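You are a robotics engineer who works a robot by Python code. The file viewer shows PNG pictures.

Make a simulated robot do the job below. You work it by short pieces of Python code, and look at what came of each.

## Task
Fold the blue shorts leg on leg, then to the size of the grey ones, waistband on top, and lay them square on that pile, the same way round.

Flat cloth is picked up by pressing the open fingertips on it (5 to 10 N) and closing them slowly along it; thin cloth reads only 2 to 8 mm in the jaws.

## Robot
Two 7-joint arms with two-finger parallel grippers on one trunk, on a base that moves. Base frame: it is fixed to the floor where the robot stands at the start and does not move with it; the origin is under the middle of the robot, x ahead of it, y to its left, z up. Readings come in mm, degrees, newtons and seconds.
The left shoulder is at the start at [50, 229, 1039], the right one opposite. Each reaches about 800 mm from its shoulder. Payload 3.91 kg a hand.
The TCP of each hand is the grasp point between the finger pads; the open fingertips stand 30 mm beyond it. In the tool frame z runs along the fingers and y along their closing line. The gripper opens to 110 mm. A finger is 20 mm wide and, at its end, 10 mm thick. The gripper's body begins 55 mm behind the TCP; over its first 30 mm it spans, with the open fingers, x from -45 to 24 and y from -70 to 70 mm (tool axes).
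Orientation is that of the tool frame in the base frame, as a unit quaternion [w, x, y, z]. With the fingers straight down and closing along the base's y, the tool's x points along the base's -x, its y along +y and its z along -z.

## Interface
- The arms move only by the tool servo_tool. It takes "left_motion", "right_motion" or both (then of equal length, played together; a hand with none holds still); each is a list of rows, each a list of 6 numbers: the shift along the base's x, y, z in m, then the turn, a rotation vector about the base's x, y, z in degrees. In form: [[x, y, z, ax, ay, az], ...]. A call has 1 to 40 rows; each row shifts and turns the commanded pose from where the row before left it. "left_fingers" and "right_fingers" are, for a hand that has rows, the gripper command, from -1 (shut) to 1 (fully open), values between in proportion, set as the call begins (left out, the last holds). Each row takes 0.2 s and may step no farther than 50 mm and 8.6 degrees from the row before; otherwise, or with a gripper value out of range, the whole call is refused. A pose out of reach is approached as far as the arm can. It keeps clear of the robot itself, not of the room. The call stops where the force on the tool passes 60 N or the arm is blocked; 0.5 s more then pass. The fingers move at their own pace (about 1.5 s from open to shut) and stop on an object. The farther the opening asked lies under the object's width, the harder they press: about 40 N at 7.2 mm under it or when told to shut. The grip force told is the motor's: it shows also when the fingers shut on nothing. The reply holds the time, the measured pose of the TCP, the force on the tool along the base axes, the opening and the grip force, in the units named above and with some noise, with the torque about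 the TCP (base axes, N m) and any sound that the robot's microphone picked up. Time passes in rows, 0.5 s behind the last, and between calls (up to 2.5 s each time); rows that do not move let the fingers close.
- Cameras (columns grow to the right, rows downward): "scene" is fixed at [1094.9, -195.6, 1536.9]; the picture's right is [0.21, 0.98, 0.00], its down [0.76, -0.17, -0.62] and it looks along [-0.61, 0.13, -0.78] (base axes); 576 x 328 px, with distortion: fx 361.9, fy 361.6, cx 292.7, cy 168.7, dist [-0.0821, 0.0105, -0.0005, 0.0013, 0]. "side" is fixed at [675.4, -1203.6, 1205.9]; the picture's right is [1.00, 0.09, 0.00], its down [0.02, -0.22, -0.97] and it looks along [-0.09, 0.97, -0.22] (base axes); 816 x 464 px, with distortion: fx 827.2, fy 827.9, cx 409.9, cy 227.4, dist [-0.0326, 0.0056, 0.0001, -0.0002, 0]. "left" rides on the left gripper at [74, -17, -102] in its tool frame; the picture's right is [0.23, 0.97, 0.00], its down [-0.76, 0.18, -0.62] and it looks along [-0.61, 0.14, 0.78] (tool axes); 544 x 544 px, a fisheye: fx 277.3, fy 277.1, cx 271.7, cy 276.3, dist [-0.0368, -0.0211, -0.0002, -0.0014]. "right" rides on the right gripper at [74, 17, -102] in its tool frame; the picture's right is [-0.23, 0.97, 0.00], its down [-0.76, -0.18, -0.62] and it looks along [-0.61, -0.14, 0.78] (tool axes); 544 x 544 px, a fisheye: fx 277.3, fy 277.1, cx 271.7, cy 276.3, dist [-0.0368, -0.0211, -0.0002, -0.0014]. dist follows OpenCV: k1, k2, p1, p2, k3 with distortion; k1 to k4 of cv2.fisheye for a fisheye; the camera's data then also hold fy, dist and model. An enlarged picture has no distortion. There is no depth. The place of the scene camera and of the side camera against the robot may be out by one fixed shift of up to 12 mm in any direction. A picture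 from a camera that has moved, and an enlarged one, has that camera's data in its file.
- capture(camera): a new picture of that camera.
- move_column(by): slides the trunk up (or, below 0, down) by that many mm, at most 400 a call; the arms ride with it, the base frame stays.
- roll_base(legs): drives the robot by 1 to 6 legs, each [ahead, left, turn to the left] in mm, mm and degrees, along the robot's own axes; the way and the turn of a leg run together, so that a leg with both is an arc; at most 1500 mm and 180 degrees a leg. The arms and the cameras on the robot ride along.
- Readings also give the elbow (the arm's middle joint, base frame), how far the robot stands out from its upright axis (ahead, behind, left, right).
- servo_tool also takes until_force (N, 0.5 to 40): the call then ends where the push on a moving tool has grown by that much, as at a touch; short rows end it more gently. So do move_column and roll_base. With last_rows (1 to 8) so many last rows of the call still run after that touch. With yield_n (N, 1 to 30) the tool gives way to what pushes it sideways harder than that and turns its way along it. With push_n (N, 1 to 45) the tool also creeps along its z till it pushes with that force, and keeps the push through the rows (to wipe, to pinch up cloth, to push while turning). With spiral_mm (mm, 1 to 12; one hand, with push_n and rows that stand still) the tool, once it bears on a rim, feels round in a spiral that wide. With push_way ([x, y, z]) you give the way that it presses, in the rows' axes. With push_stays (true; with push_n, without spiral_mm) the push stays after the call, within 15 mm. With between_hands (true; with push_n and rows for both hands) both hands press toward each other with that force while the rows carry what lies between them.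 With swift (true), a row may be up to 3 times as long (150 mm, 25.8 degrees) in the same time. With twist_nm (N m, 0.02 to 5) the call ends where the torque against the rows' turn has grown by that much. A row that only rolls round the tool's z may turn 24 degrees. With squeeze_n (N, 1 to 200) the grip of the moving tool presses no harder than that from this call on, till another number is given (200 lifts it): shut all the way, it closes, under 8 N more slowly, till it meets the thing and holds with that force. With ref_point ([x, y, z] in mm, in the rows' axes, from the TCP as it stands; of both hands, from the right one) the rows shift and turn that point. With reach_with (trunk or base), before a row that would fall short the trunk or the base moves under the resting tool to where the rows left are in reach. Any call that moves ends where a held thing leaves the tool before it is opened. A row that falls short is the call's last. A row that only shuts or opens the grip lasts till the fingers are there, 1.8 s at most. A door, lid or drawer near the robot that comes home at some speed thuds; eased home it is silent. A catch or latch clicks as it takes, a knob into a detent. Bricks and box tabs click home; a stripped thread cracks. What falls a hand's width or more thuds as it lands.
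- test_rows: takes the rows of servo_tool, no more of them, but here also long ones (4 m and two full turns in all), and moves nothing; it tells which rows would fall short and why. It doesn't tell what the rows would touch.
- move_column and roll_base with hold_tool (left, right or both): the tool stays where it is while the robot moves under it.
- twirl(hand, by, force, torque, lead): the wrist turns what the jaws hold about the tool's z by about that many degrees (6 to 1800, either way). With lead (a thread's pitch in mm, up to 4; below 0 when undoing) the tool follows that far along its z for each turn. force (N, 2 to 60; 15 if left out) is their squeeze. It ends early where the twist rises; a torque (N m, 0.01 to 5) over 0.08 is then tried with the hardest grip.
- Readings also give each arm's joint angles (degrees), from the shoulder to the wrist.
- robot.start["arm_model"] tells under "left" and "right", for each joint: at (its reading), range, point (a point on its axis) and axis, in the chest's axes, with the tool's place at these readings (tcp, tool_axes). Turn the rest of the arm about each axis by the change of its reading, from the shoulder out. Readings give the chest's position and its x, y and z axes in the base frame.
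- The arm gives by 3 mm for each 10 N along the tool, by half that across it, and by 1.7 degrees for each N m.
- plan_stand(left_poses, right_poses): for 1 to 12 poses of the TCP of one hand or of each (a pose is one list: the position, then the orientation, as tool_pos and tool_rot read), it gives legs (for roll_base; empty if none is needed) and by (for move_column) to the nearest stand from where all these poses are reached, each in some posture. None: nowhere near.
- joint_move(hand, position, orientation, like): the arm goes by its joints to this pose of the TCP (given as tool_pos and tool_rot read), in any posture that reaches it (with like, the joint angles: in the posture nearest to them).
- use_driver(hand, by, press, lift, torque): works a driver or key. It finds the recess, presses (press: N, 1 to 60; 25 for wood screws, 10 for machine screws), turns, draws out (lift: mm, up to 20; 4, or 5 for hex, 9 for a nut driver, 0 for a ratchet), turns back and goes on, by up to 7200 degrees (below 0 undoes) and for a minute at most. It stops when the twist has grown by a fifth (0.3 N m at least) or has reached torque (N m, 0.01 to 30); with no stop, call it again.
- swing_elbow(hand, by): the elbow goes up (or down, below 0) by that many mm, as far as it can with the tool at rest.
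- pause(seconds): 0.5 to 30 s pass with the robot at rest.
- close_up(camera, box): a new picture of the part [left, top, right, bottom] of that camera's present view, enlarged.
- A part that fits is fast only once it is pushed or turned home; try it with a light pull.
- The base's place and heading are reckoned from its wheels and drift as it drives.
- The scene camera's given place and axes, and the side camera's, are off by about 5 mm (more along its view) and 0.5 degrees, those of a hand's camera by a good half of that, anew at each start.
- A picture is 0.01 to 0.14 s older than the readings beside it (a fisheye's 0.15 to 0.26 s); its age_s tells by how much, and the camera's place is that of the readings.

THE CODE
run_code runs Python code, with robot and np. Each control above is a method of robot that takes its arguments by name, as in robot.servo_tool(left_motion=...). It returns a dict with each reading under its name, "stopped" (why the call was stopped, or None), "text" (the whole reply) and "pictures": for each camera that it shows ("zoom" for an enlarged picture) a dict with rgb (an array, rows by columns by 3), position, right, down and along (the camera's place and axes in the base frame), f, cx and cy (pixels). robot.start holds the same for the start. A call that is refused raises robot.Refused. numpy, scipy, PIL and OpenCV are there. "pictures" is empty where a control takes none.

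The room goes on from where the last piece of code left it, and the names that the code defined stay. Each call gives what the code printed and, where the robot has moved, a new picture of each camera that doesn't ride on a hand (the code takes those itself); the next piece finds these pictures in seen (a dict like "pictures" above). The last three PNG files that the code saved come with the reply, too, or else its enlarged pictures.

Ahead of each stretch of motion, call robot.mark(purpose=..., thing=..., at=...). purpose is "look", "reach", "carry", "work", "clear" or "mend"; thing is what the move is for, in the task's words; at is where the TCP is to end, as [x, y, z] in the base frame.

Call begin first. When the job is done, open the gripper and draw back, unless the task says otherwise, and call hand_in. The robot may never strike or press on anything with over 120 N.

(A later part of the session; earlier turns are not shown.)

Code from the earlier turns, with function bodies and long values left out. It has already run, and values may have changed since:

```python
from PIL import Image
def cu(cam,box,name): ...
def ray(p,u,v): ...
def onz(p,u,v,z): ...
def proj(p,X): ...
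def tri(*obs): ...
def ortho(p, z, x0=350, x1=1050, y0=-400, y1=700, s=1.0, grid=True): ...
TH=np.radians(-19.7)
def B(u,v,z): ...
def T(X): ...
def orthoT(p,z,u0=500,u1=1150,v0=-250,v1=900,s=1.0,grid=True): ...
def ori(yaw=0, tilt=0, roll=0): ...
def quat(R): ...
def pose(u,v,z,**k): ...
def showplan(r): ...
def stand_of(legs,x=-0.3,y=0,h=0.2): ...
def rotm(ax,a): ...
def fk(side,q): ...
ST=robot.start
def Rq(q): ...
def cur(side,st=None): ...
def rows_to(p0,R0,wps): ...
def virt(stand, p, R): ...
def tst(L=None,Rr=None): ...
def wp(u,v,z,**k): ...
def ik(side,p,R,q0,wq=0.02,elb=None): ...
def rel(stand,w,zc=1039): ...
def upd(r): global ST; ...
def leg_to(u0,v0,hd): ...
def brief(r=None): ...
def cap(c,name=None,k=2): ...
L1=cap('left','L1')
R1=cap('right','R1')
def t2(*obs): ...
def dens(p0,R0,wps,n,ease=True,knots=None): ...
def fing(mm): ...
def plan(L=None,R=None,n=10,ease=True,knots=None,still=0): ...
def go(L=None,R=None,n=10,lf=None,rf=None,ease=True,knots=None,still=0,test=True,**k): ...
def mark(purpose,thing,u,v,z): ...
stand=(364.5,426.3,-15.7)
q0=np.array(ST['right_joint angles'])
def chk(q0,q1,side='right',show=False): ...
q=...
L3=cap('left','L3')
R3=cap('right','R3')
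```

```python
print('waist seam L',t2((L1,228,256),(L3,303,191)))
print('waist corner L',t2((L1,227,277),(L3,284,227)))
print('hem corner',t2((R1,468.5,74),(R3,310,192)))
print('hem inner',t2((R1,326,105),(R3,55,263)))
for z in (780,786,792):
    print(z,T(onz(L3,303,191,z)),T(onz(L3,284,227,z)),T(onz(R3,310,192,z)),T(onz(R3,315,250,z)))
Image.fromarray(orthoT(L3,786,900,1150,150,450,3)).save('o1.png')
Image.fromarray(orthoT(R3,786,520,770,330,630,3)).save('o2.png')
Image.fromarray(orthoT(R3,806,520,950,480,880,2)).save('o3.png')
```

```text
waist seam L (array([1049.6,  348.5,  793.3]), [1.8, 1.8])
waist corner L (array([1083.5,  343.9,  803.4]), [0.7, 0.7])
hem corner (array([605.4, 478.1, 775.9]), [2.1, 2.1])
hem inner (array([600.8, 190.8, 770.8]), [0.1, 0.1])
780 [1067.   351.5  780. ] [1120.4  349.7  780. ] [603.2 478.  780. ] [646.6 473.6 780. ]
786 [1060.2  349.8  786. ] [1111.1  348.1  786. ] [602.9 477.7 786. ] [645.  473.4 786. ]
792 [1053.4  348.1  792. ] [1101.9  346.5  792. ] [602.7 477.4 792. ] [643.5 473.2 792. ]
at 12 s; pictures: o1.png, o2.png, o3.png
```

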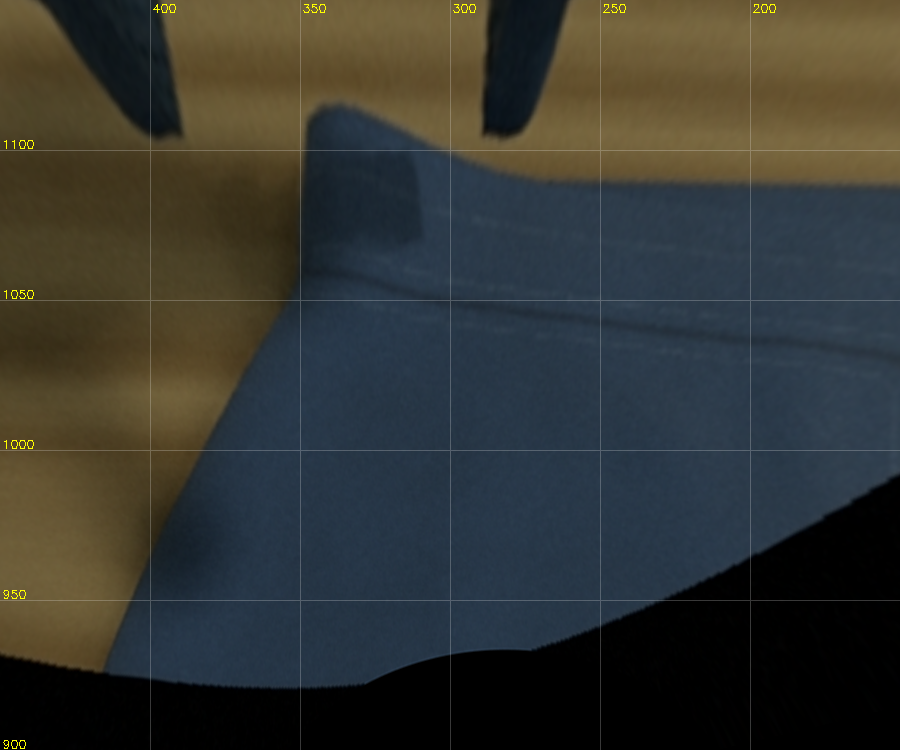

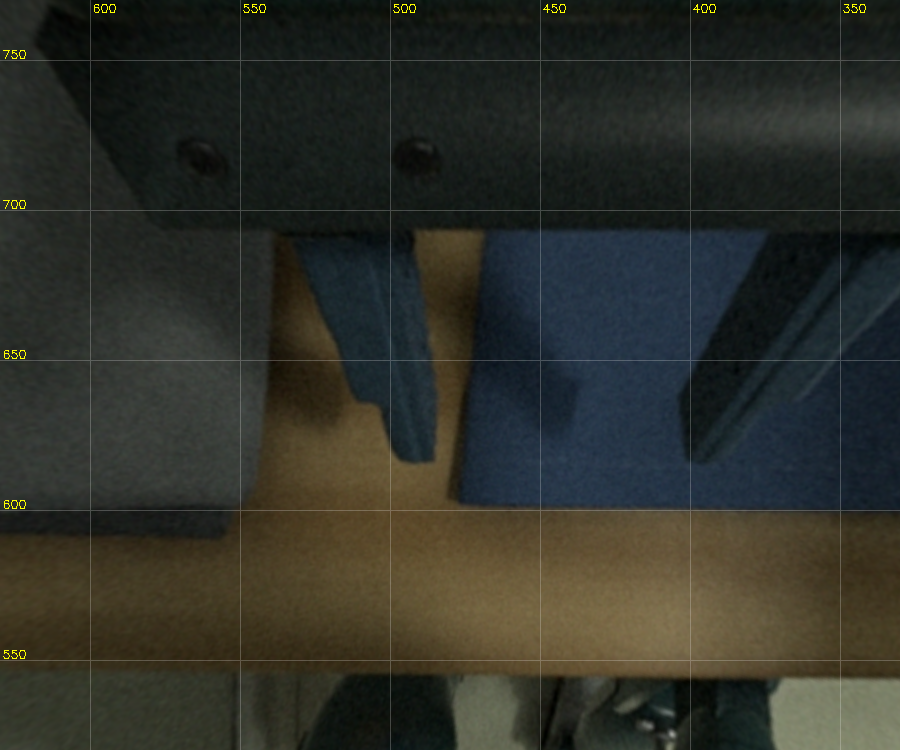

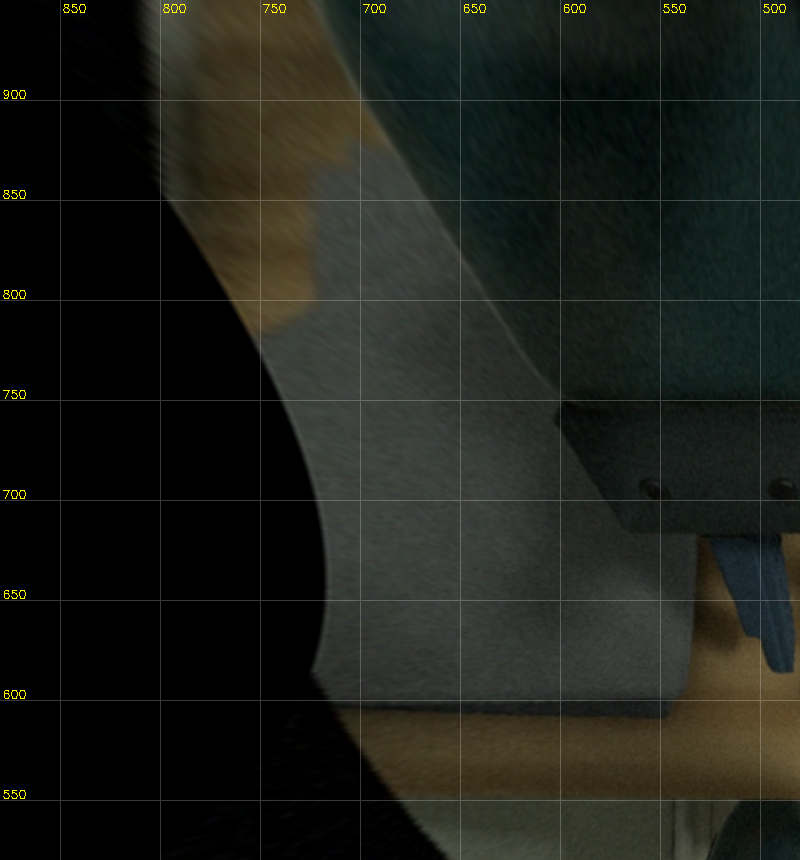

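```python
mark('reach','blue shorts, left hem and waist corners',632,457,812)
r=go([wp(1043,331,826,tilt=30,roll=-3)],[wp(632,457,826,tilt=-20,roll=-3)],4)
r=upd(robot.servo_tool(left_motion=[[0.]*6]*10,right_motion=[[0.]*6]*10,push_n=7,push_way=[0,0,-1])); print(r['text']); brief(r)
L4=cap('left','L4'); R4=cap('right','R4')
```

```text
t 13.0 stopped None
left T [1043.2  330.8  825.4] z [ 0.5  -0.04 -0.86] y [-0.    1.   -0.05] F [-0.3 -0.4 -1. ] M [ 0.06 -0.07  0.01] open 62.6 0.1 q [  98.    9. -117.   56.  -97.   58. -109.] elb [ 779.6  575.4 1070. ]
right T [632.6 456.1 826. ] z [-0.34 -0.04 -0.94] y [ 0.01  1.   -0.05] F [-0.1  0.4  0. ] M [-0.05 -0.02  0.03] open 62.6 0.1 q [  94.   -9. -100.   94.  -66.   84.  -96.] elb [ 660.9  171.8 1059. ]
base [364.8 426.4] -15.7 chest z 1038.5
left joints allow a turn about the tool's z of : [60.0, -280.0]
right joints allow a turn about the tool's z of : [200.0, -80.0]
time: 15.1
left_tool_pos: [1093.9, -39.8, 817.3]
left_tool_rot: [0.255, 0.157, 0.952, -0.067]
left_contact_force: [-1.3, 0.9, 7.0]
left_mean force: [-1.04, 0.41, 4.24]
left_wrist_torque: [0.12, -0.22, 0.02]
left_opening: 62.6
left_grasp_force: 0.0
left_joint angles: [96.5, 8.2, -117.7, 55.5, -98.0, 56.7, -108.0]
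left_elbow: [926.9, 276.9, 1065.0]
right_tool_pos: [748.8, 217.1, 811.3]
right_tool_rot: [-0.174, 0.175, 0.969, 0.009]
right_contact_force: [-0.7, -2.1, 7.4]
right_mean force: [-0.27, -0.17, 2.1]
right_wrist_torque: [0.09, -0.09, 0.02]
right_opening: 62.1
right_grasp_force: 0.1
right_joint angles: [92.9, -8.8, -101.2, 94.2, -68.0, 82.2, -95.9]
right_elbow: [680.0, -61.1, 1049.9]
left joints allow a turn about the tool's z of: [60.0, -280.0]
right joints allow a turn about the tool's z of: [200.0, -80.0]
trunk travel left (down, up): [-259.0, 244.0]
robot x, y, heading: [487.2, 278.5, -35.4]
stands out: [710.0, 300.0, 330.0, 300.0]
chest position: [486.0, 276.1, 1039.1]
chest axes: [[0.8149, -0.5796, 0.0012], [0.5796, 0.8149, 0.0005], [-0.0012, 0.0003, 1.0]]
t 15.1 stopped None
left T [1043.3  331.3  817.3] z [ 0.51 -0.04 -0.86] y [-0.    1.   -0.05] F [-1.5  0.4  7. ] M [ 0.19 -0.17  0.02] open 62.6 0.0 q [  96.    8. -118.   56.  -98.   57. -108.] elb [ 779.3  573.1 1065. ]
right T [631.8 456.8 811.3] z [-0.34 -0.04 -0.94] y [ 0.01  1.   -0.04] F [ 0.  -2.2  7.4] M [ 0.12 -0.05  0.02] open 62.1 0.1 q [  93.   -9. -101.   94.  -68.   82.  -96.] elb [ 660.8  171.7 1049.9]
base [364.8 426.4] -15.7 chest z 1039.1
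at 15 s; pictures: scene, side, L4.png, R4.png
```

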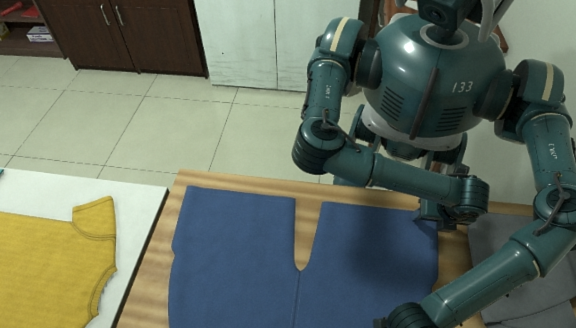

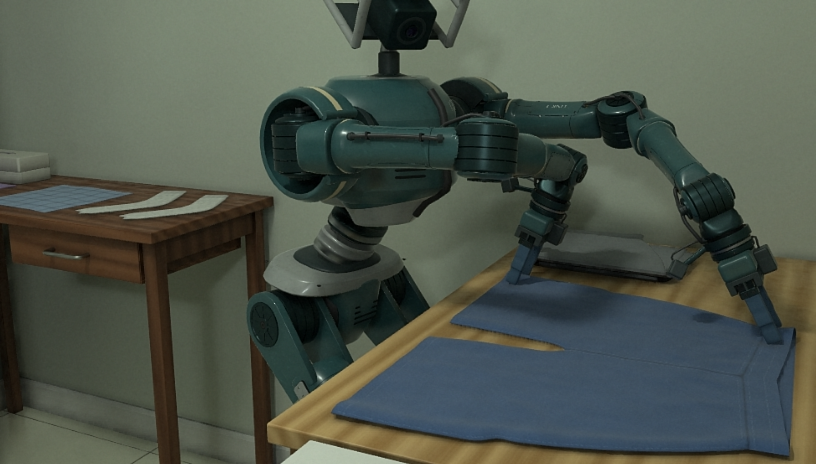

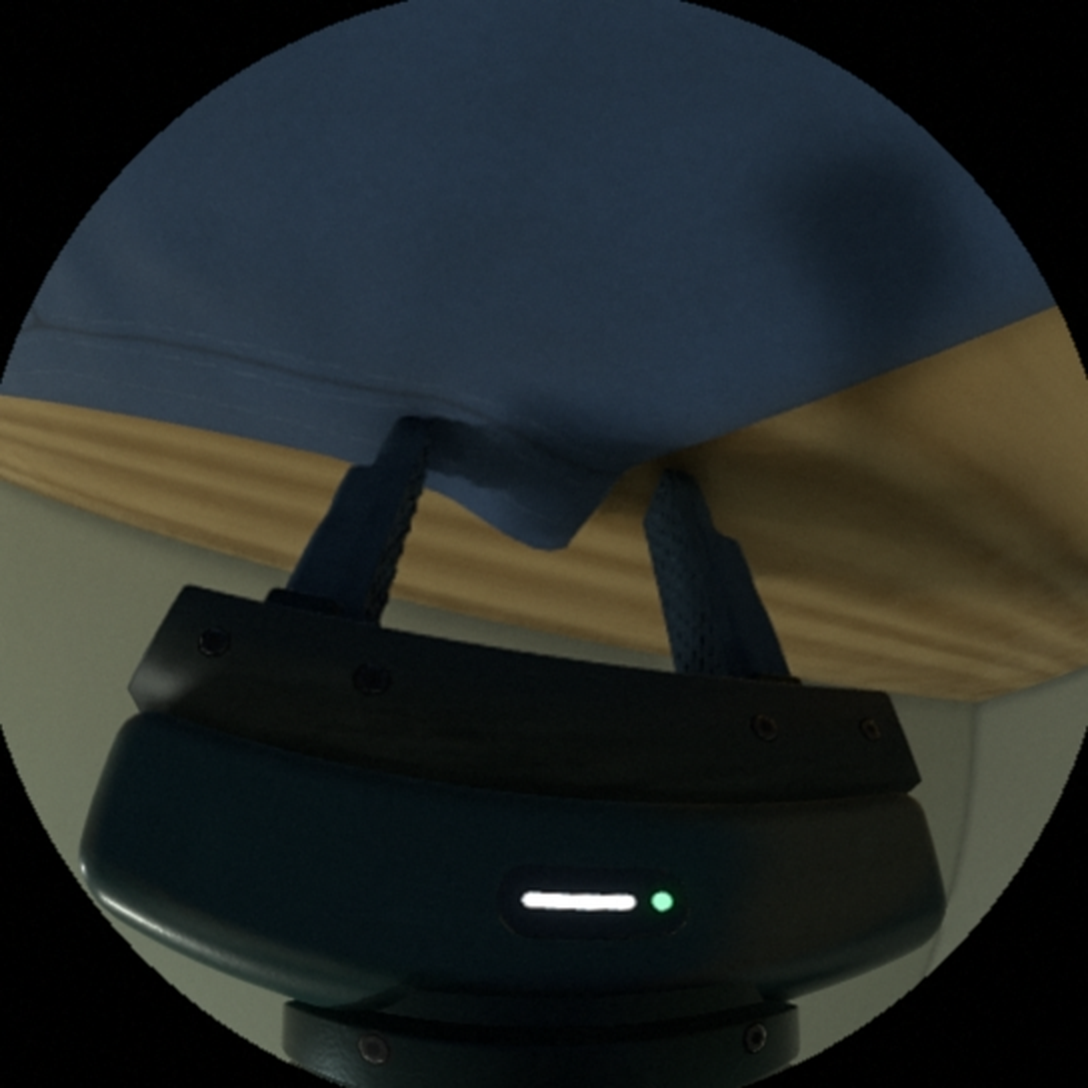

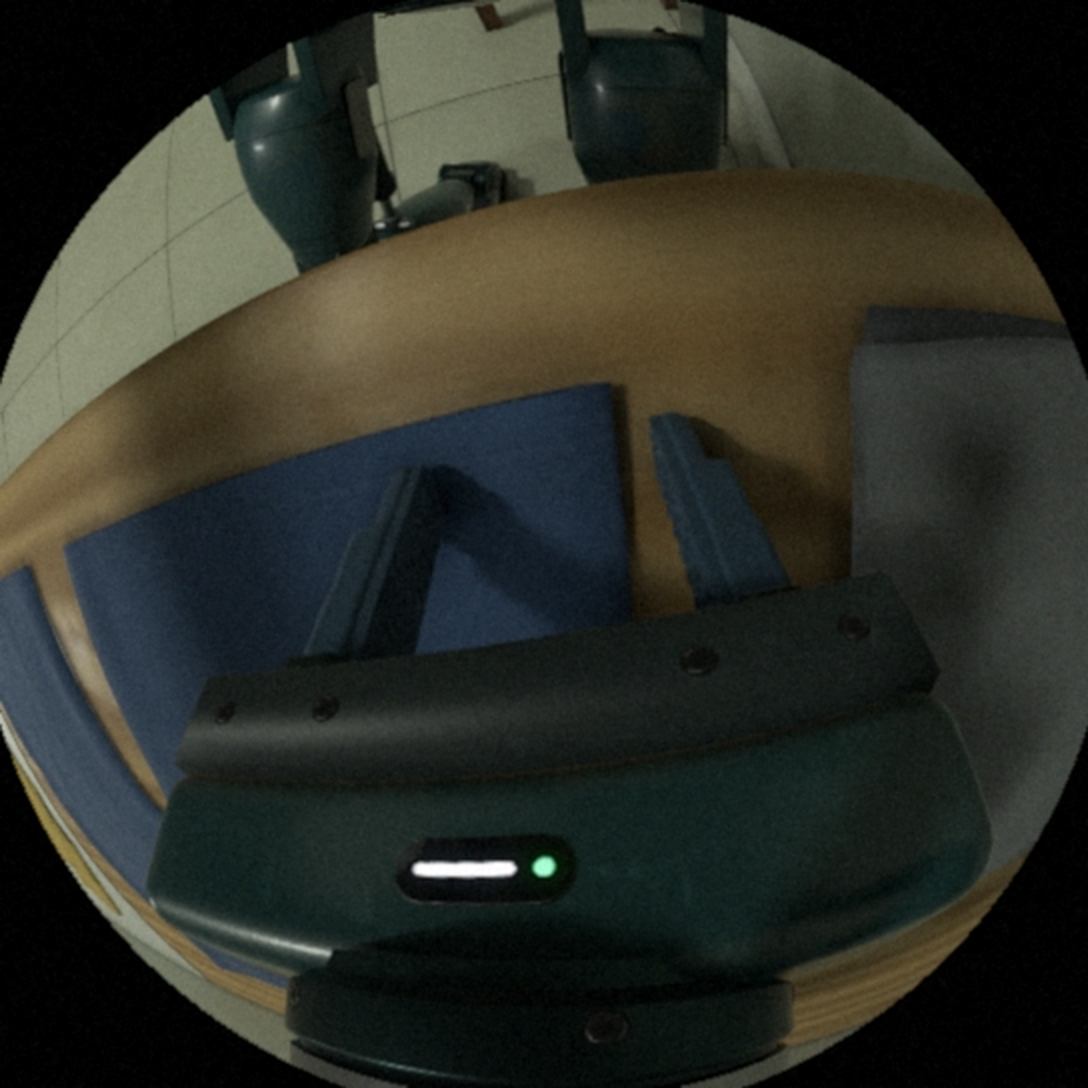

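```python
def sh(du,dv,dz,n,still=0): 
    d=B(du,dv,dz)/1000/n
    return [[float(d[0]),float(d[1]),float(d[2]),0,0,0]]*n+[[0.]*6]*still
mark('reach','blue shorts, left hem and waist corners',632,437,812)
for o in (45,28):
    r=upd(robot.servo_tool(left_motion=sh(0,-7,0,2,1),right_motion=sh(0,-7,0,2,1),left_fingers=fing(o),right_fingers=fing(o),push_n=7,push_way=[0,0,-1])); brief(r)
L5=cap('left','L5'); R5=cap('right','R5')
```

```text
t 16.4 stopped None
left T [1042.8  324.   817.1] z [ 0.51 -0.04 -0.86] y [-0.    1.   -0.05] F [-0.5  1.6  6.1] M [-0.1  -0.16  0.  ] open 44.4 0.0 q [  96.    7. -117.   54.  -98.   57. -108.] elb [ 778.3  566.5 1062. ]
right T [632.3 447.2 811.3] z [-0.34 -0.05 -0.94] y [ 0.    1.   -0.05] F [-0.7 -6.7  9.7] M [-0.04  0.04  0.04] open 44.1 0.1 q [  93.   -8. -102.   95.  -68.   83.  -96.] elb [ 660.9  165.5 1051. ]
base [364.7 426.3] -15.7 chest z 1039.1
t 17.6 stopped None
left T [1043.   318.2  817.1] z [ 0.51 -0.04 -0.86] y [-0.01  1.   -0.06] F [-1.8  1.7  7.9] M [-0.03 -0.1  -0.01] open 28.4 0.0 q [  96.    6. -117.   52.  -97.   57. -109.] elb [ 776.8  559.6 1060.2]
right T [632.1 443.4 810.6] z [-0.34 -0.04 -0.94] y [ 0.    1.   -0.05] F [0.3 2.  7. ] M [-0.12 -0.04  0.03] open 28.4 0.0 q [  93.   -6. -102.   96.  -68.   82.  -96.] elb [ 660.8  159.9 1051.1]
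base [364.8 426.5] -15.7 chest z 1039.1
at 18 s; pictures: scene, side, L5.png, R5.png
```

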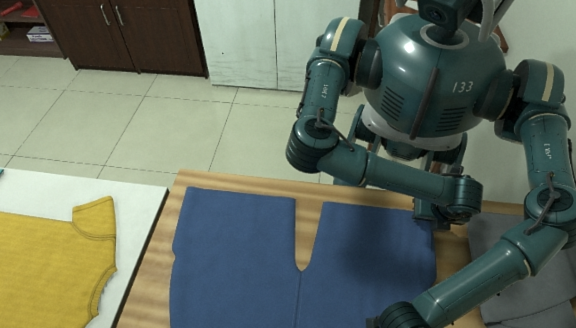

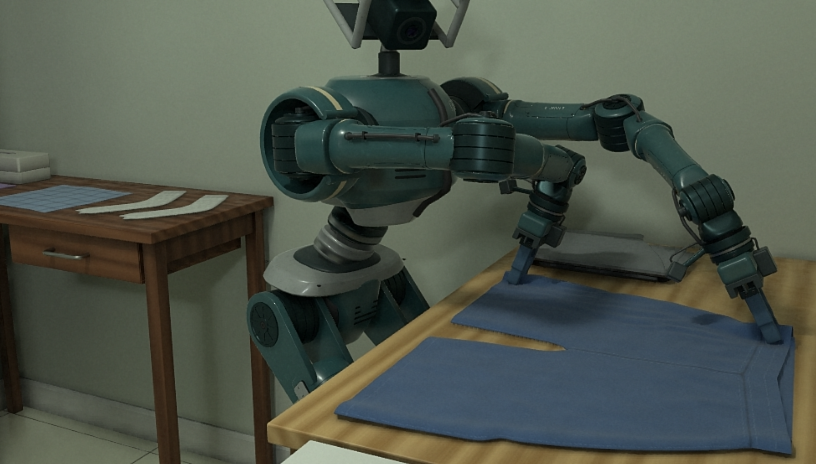

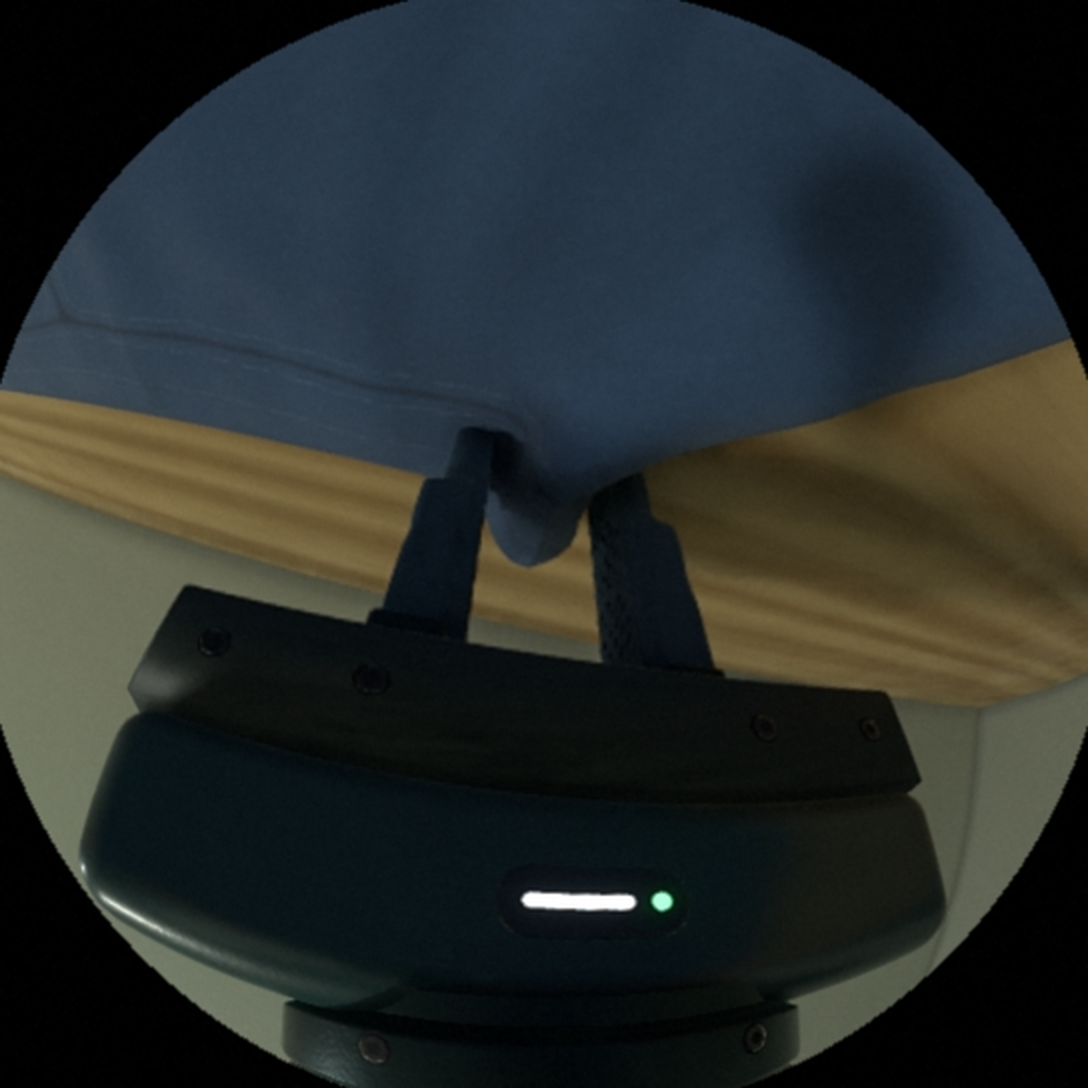

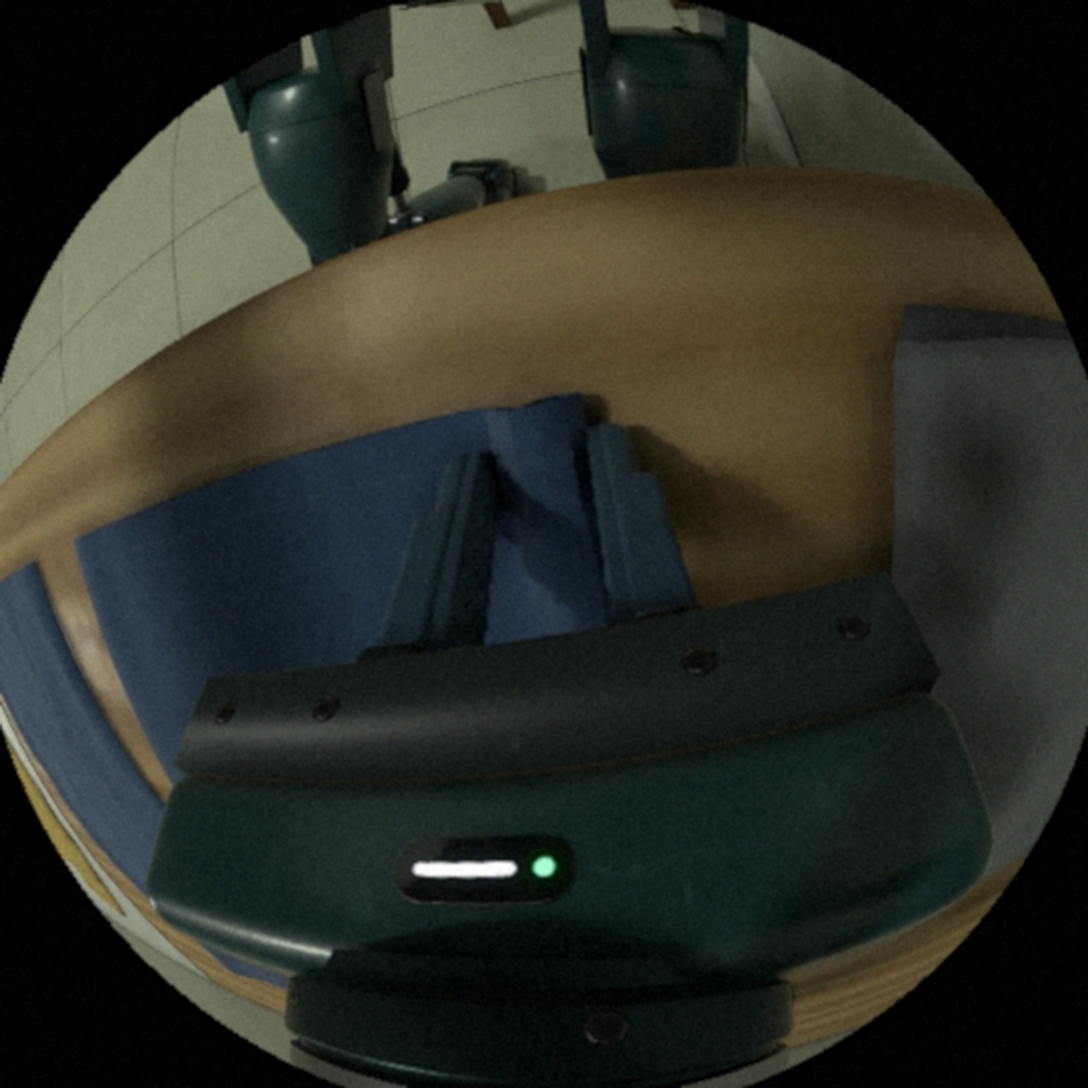

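```python
r=upd(robot.servo_tool(left_motion=sh(0,-9,0,2,3),right_motion=sh(0,-9,0,2,3),left_fingers=-1,right_fingers=-1,push_n=6,push_way=[0,0,-1])); brief(r)
L6=cap('left','L6'); R6=cap('right','R6')
```

```text
t 19.1 stopped None
left T [1042.3  306.9  818.3] z [ 0.5  -0.04 -0.86] y [-0.01  1.   -0.06] F [-1.6 -1.   6.4] M [-0.07 -0.13 -0.01] open 4.9 40.3 q [  95.    4. -116.   50.  -97.   58. -110.] elb [ 775.1  549.5 1057. ]
right T [632.5 433.7 811.1] z [-0.34 -0.05 -0.94] y [ 0.    1.   -0.05] F [ 0.5 -1.   5.5] M [-0.08 -0.03  0.01] open 3.8 21.7 q [  93.   -5. -102.   98.  -68.   83.  -96.] elb [ 659.7  151.1 1052.2]
base [364.8 426.4] -15.7 chest z 1039.0
at 19 s; pictures: scene, side, L6.png, R6.png
```

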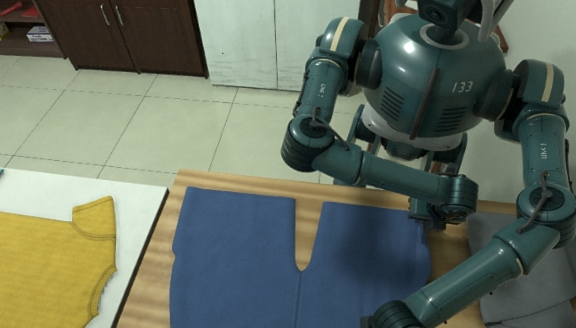

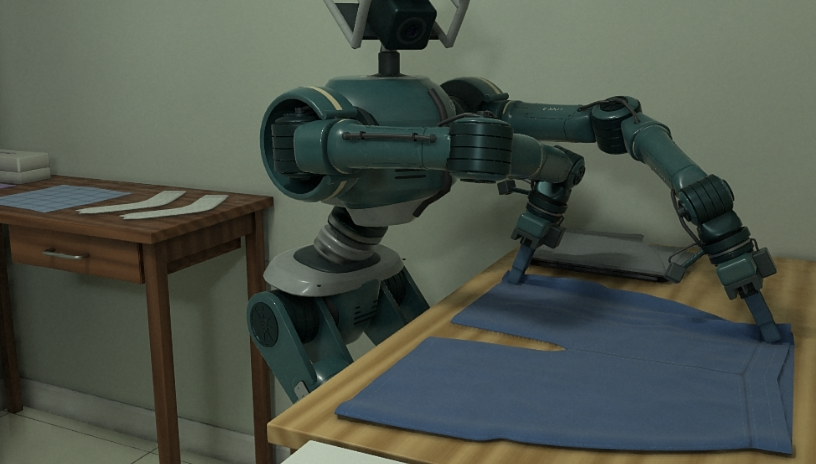

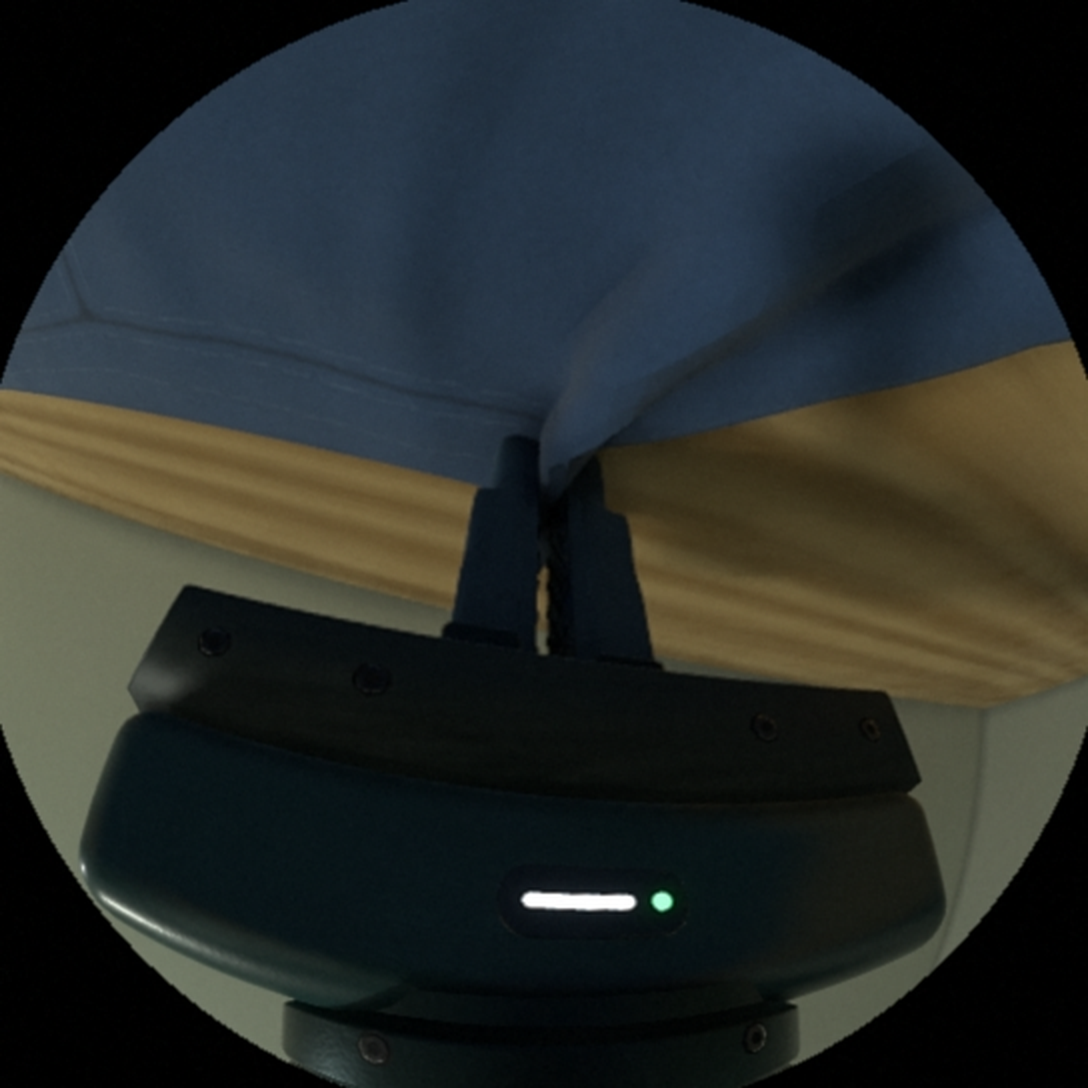

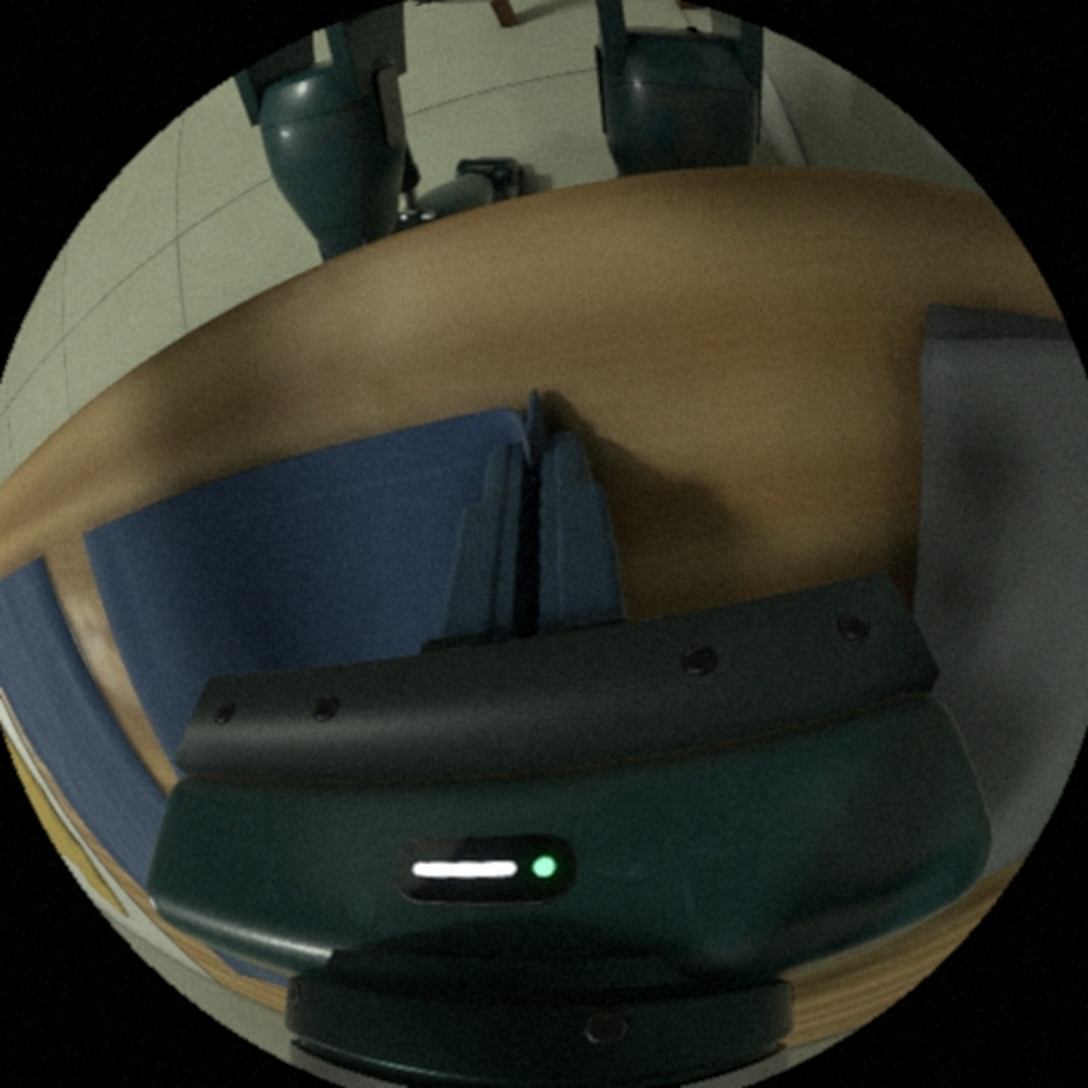

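```python
mark('work','blue shorts, left leg over the right leg',632,315,1011)
r=go([wp(1041,296,862,tilt=32,roll=-5),wp(1040,257,916,tilt=35,roll=-8)],[wp(632,408,900,tilt=-18,roll=-5),wp(632,317,1008,tilt=-14,roll=-5)],12,knots=[0,0.42,1])
L7=cap('left','L7'); R7=cap('right','R7')
```

```text
t 22.3 stopped None
left T [1040.3  258.8  910.8] z [ 0.57 -0.11 -0.81] y [ 0.    0.99 -0.14] F [-1.4 -0.3 -1.6] M [ 0.08 -0.05  0.03] open 4.9 40.0 q [ 102.   -1. -112.   46.  -96.   61. -109.] elb [ 762.   526.7 1095. ]
right T [ 631.5  317.  1006.1] z [-0.24 -0.09 -0.97] y [-0.01  1.   -0.09] F [ 0.7  0.1 -0.9] M [-0.03 -0.02  0.01] open 3.5 39.5 q [112.  17. -84. 109. -53. 102. -99.] elb [ 600.    45.  1155.1]
base [364.8 426.4] -15.7 chest z 1038.9
left joints allow a turn about the tool's z of : [60.0, -280.0]
right joints allow a turn about the tool's z of : [270.0, -80.0]
at 23 s; pictures: scene, side, L7.png, R7.png
```

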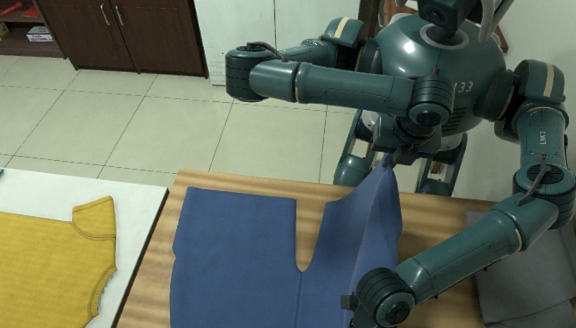

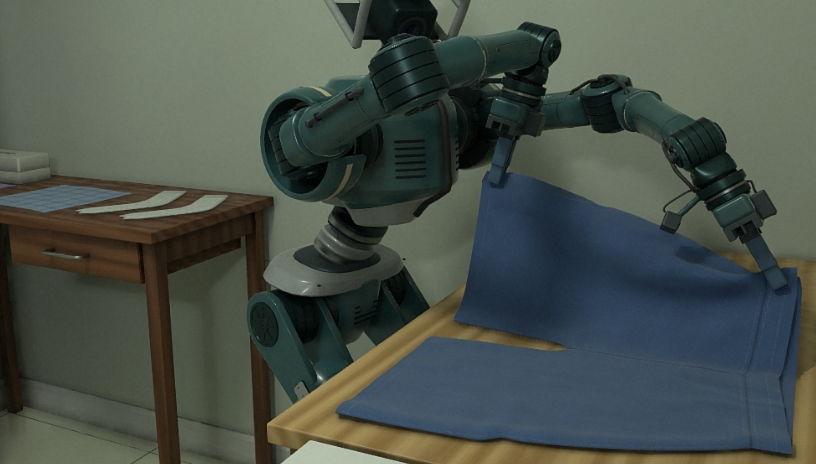

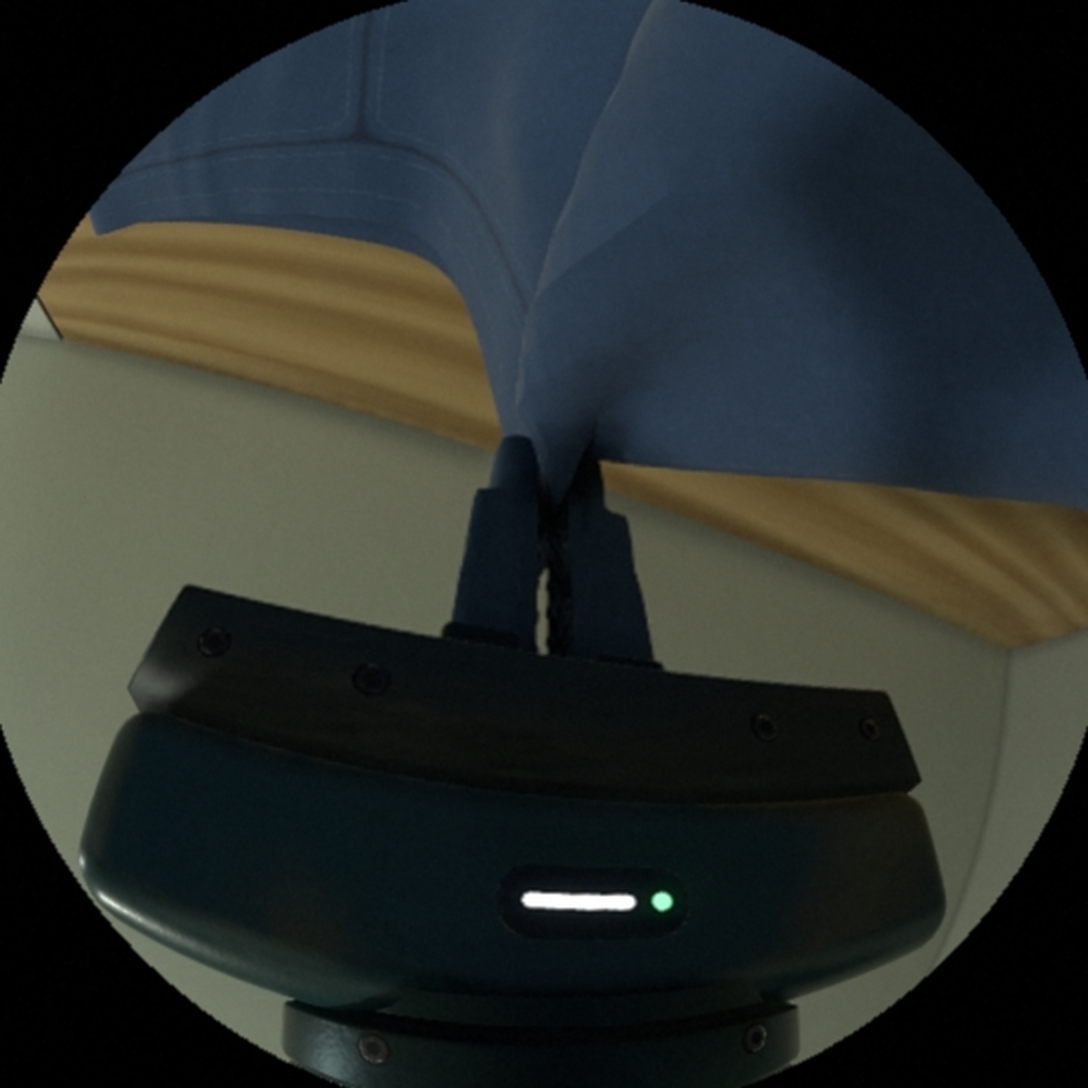

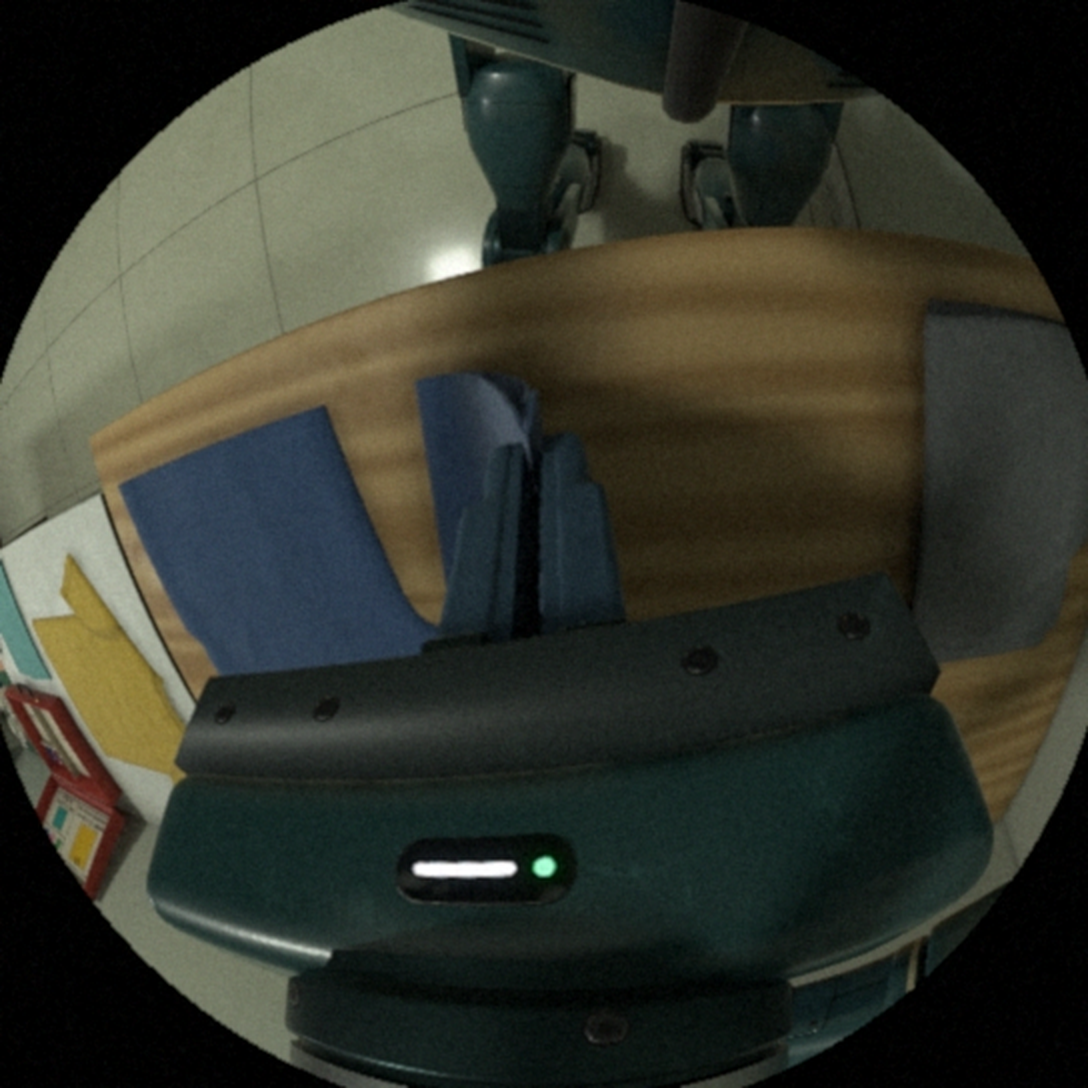

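```python
mark('work','blue shorts, left leg over the right leg',632,105,1058)
r=go([wp(1040,217,947,tilt=35,roll=-12)],[wp(634,236,1058,tilt=-10,roll=-3)],6)
if r:
    x,y,h=ST['robot x, y, heading']; s0=T([x,y,0]); hd=h-np.degrees(TH)
    r=upd(robot.roll_base(legs=[leg_to(s0[0],s0[1]-125,hd)])); brief(r)
L8=cap('left','L8'); R8=cap('right','R8')
```

```text
t 24.4 stopped None
left T [1039.5  216.7  947. ] z [ 0.57 -0.17 -0.8 ] y [ 0.    0.98 -0.21] F [-1.7 -0.1 -1.6] M [ 0.05 -0.11  0.01] open 4.9 40.4 q [ 102.   -9. -108.   32.  -92.   62. -115.] elb [ 743.3  483.8 1092.9]
right T [ 634.4  235.7 1057. ] z [-0.18 -0.05 -0.98] y [ 0.    1.   -0.05] F [ 0.2  0.4 -1. ] M [-0.07 -0.04  0.01] open 3.5 39.5 q [ 124.   32.  -88.  110.  -48.  105. -113.] elb [ 528.1  -15.9 1189.1]
base [364.8 426.4] -15.7 chest z 1037.8
left joints allow a turn about the tool's z of : [50.0, -280.0]
right joints allow a turn about the tool's z of : [320.0, -60.0]
t 26.5 stopped None
left T [1038.5   90.8  946.8] z [ 0.57 -0.17 -0.8 ] y [ 0.    0.98 -0.21] F [-1.3  0.5 -1.5] M [ 0.02 -0.11 -0.01] open 4.9 40.1 q [ 102.   -9. -108.   32.  -92.   62. -115.] elb [ 742.6  358.3 1092.9]
right T [ 632.7  109.9 1057.5] z [-0.18 -0.05 -0.98] y [ 0.01  1.   -0.05] F [ 0.5  0.5 -0.8] M [-0.08 -0.02  0.01] open 3.5 40.4 q [ 124.   32.  -88.  110.  -48.  105. -113.] elb [ 526.6 -141.9 1189.9]
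base [362.8 299.6] -15.8 chest z 1037.9
at 27 s; pictures: scene, side, L8.png, R8.png
```

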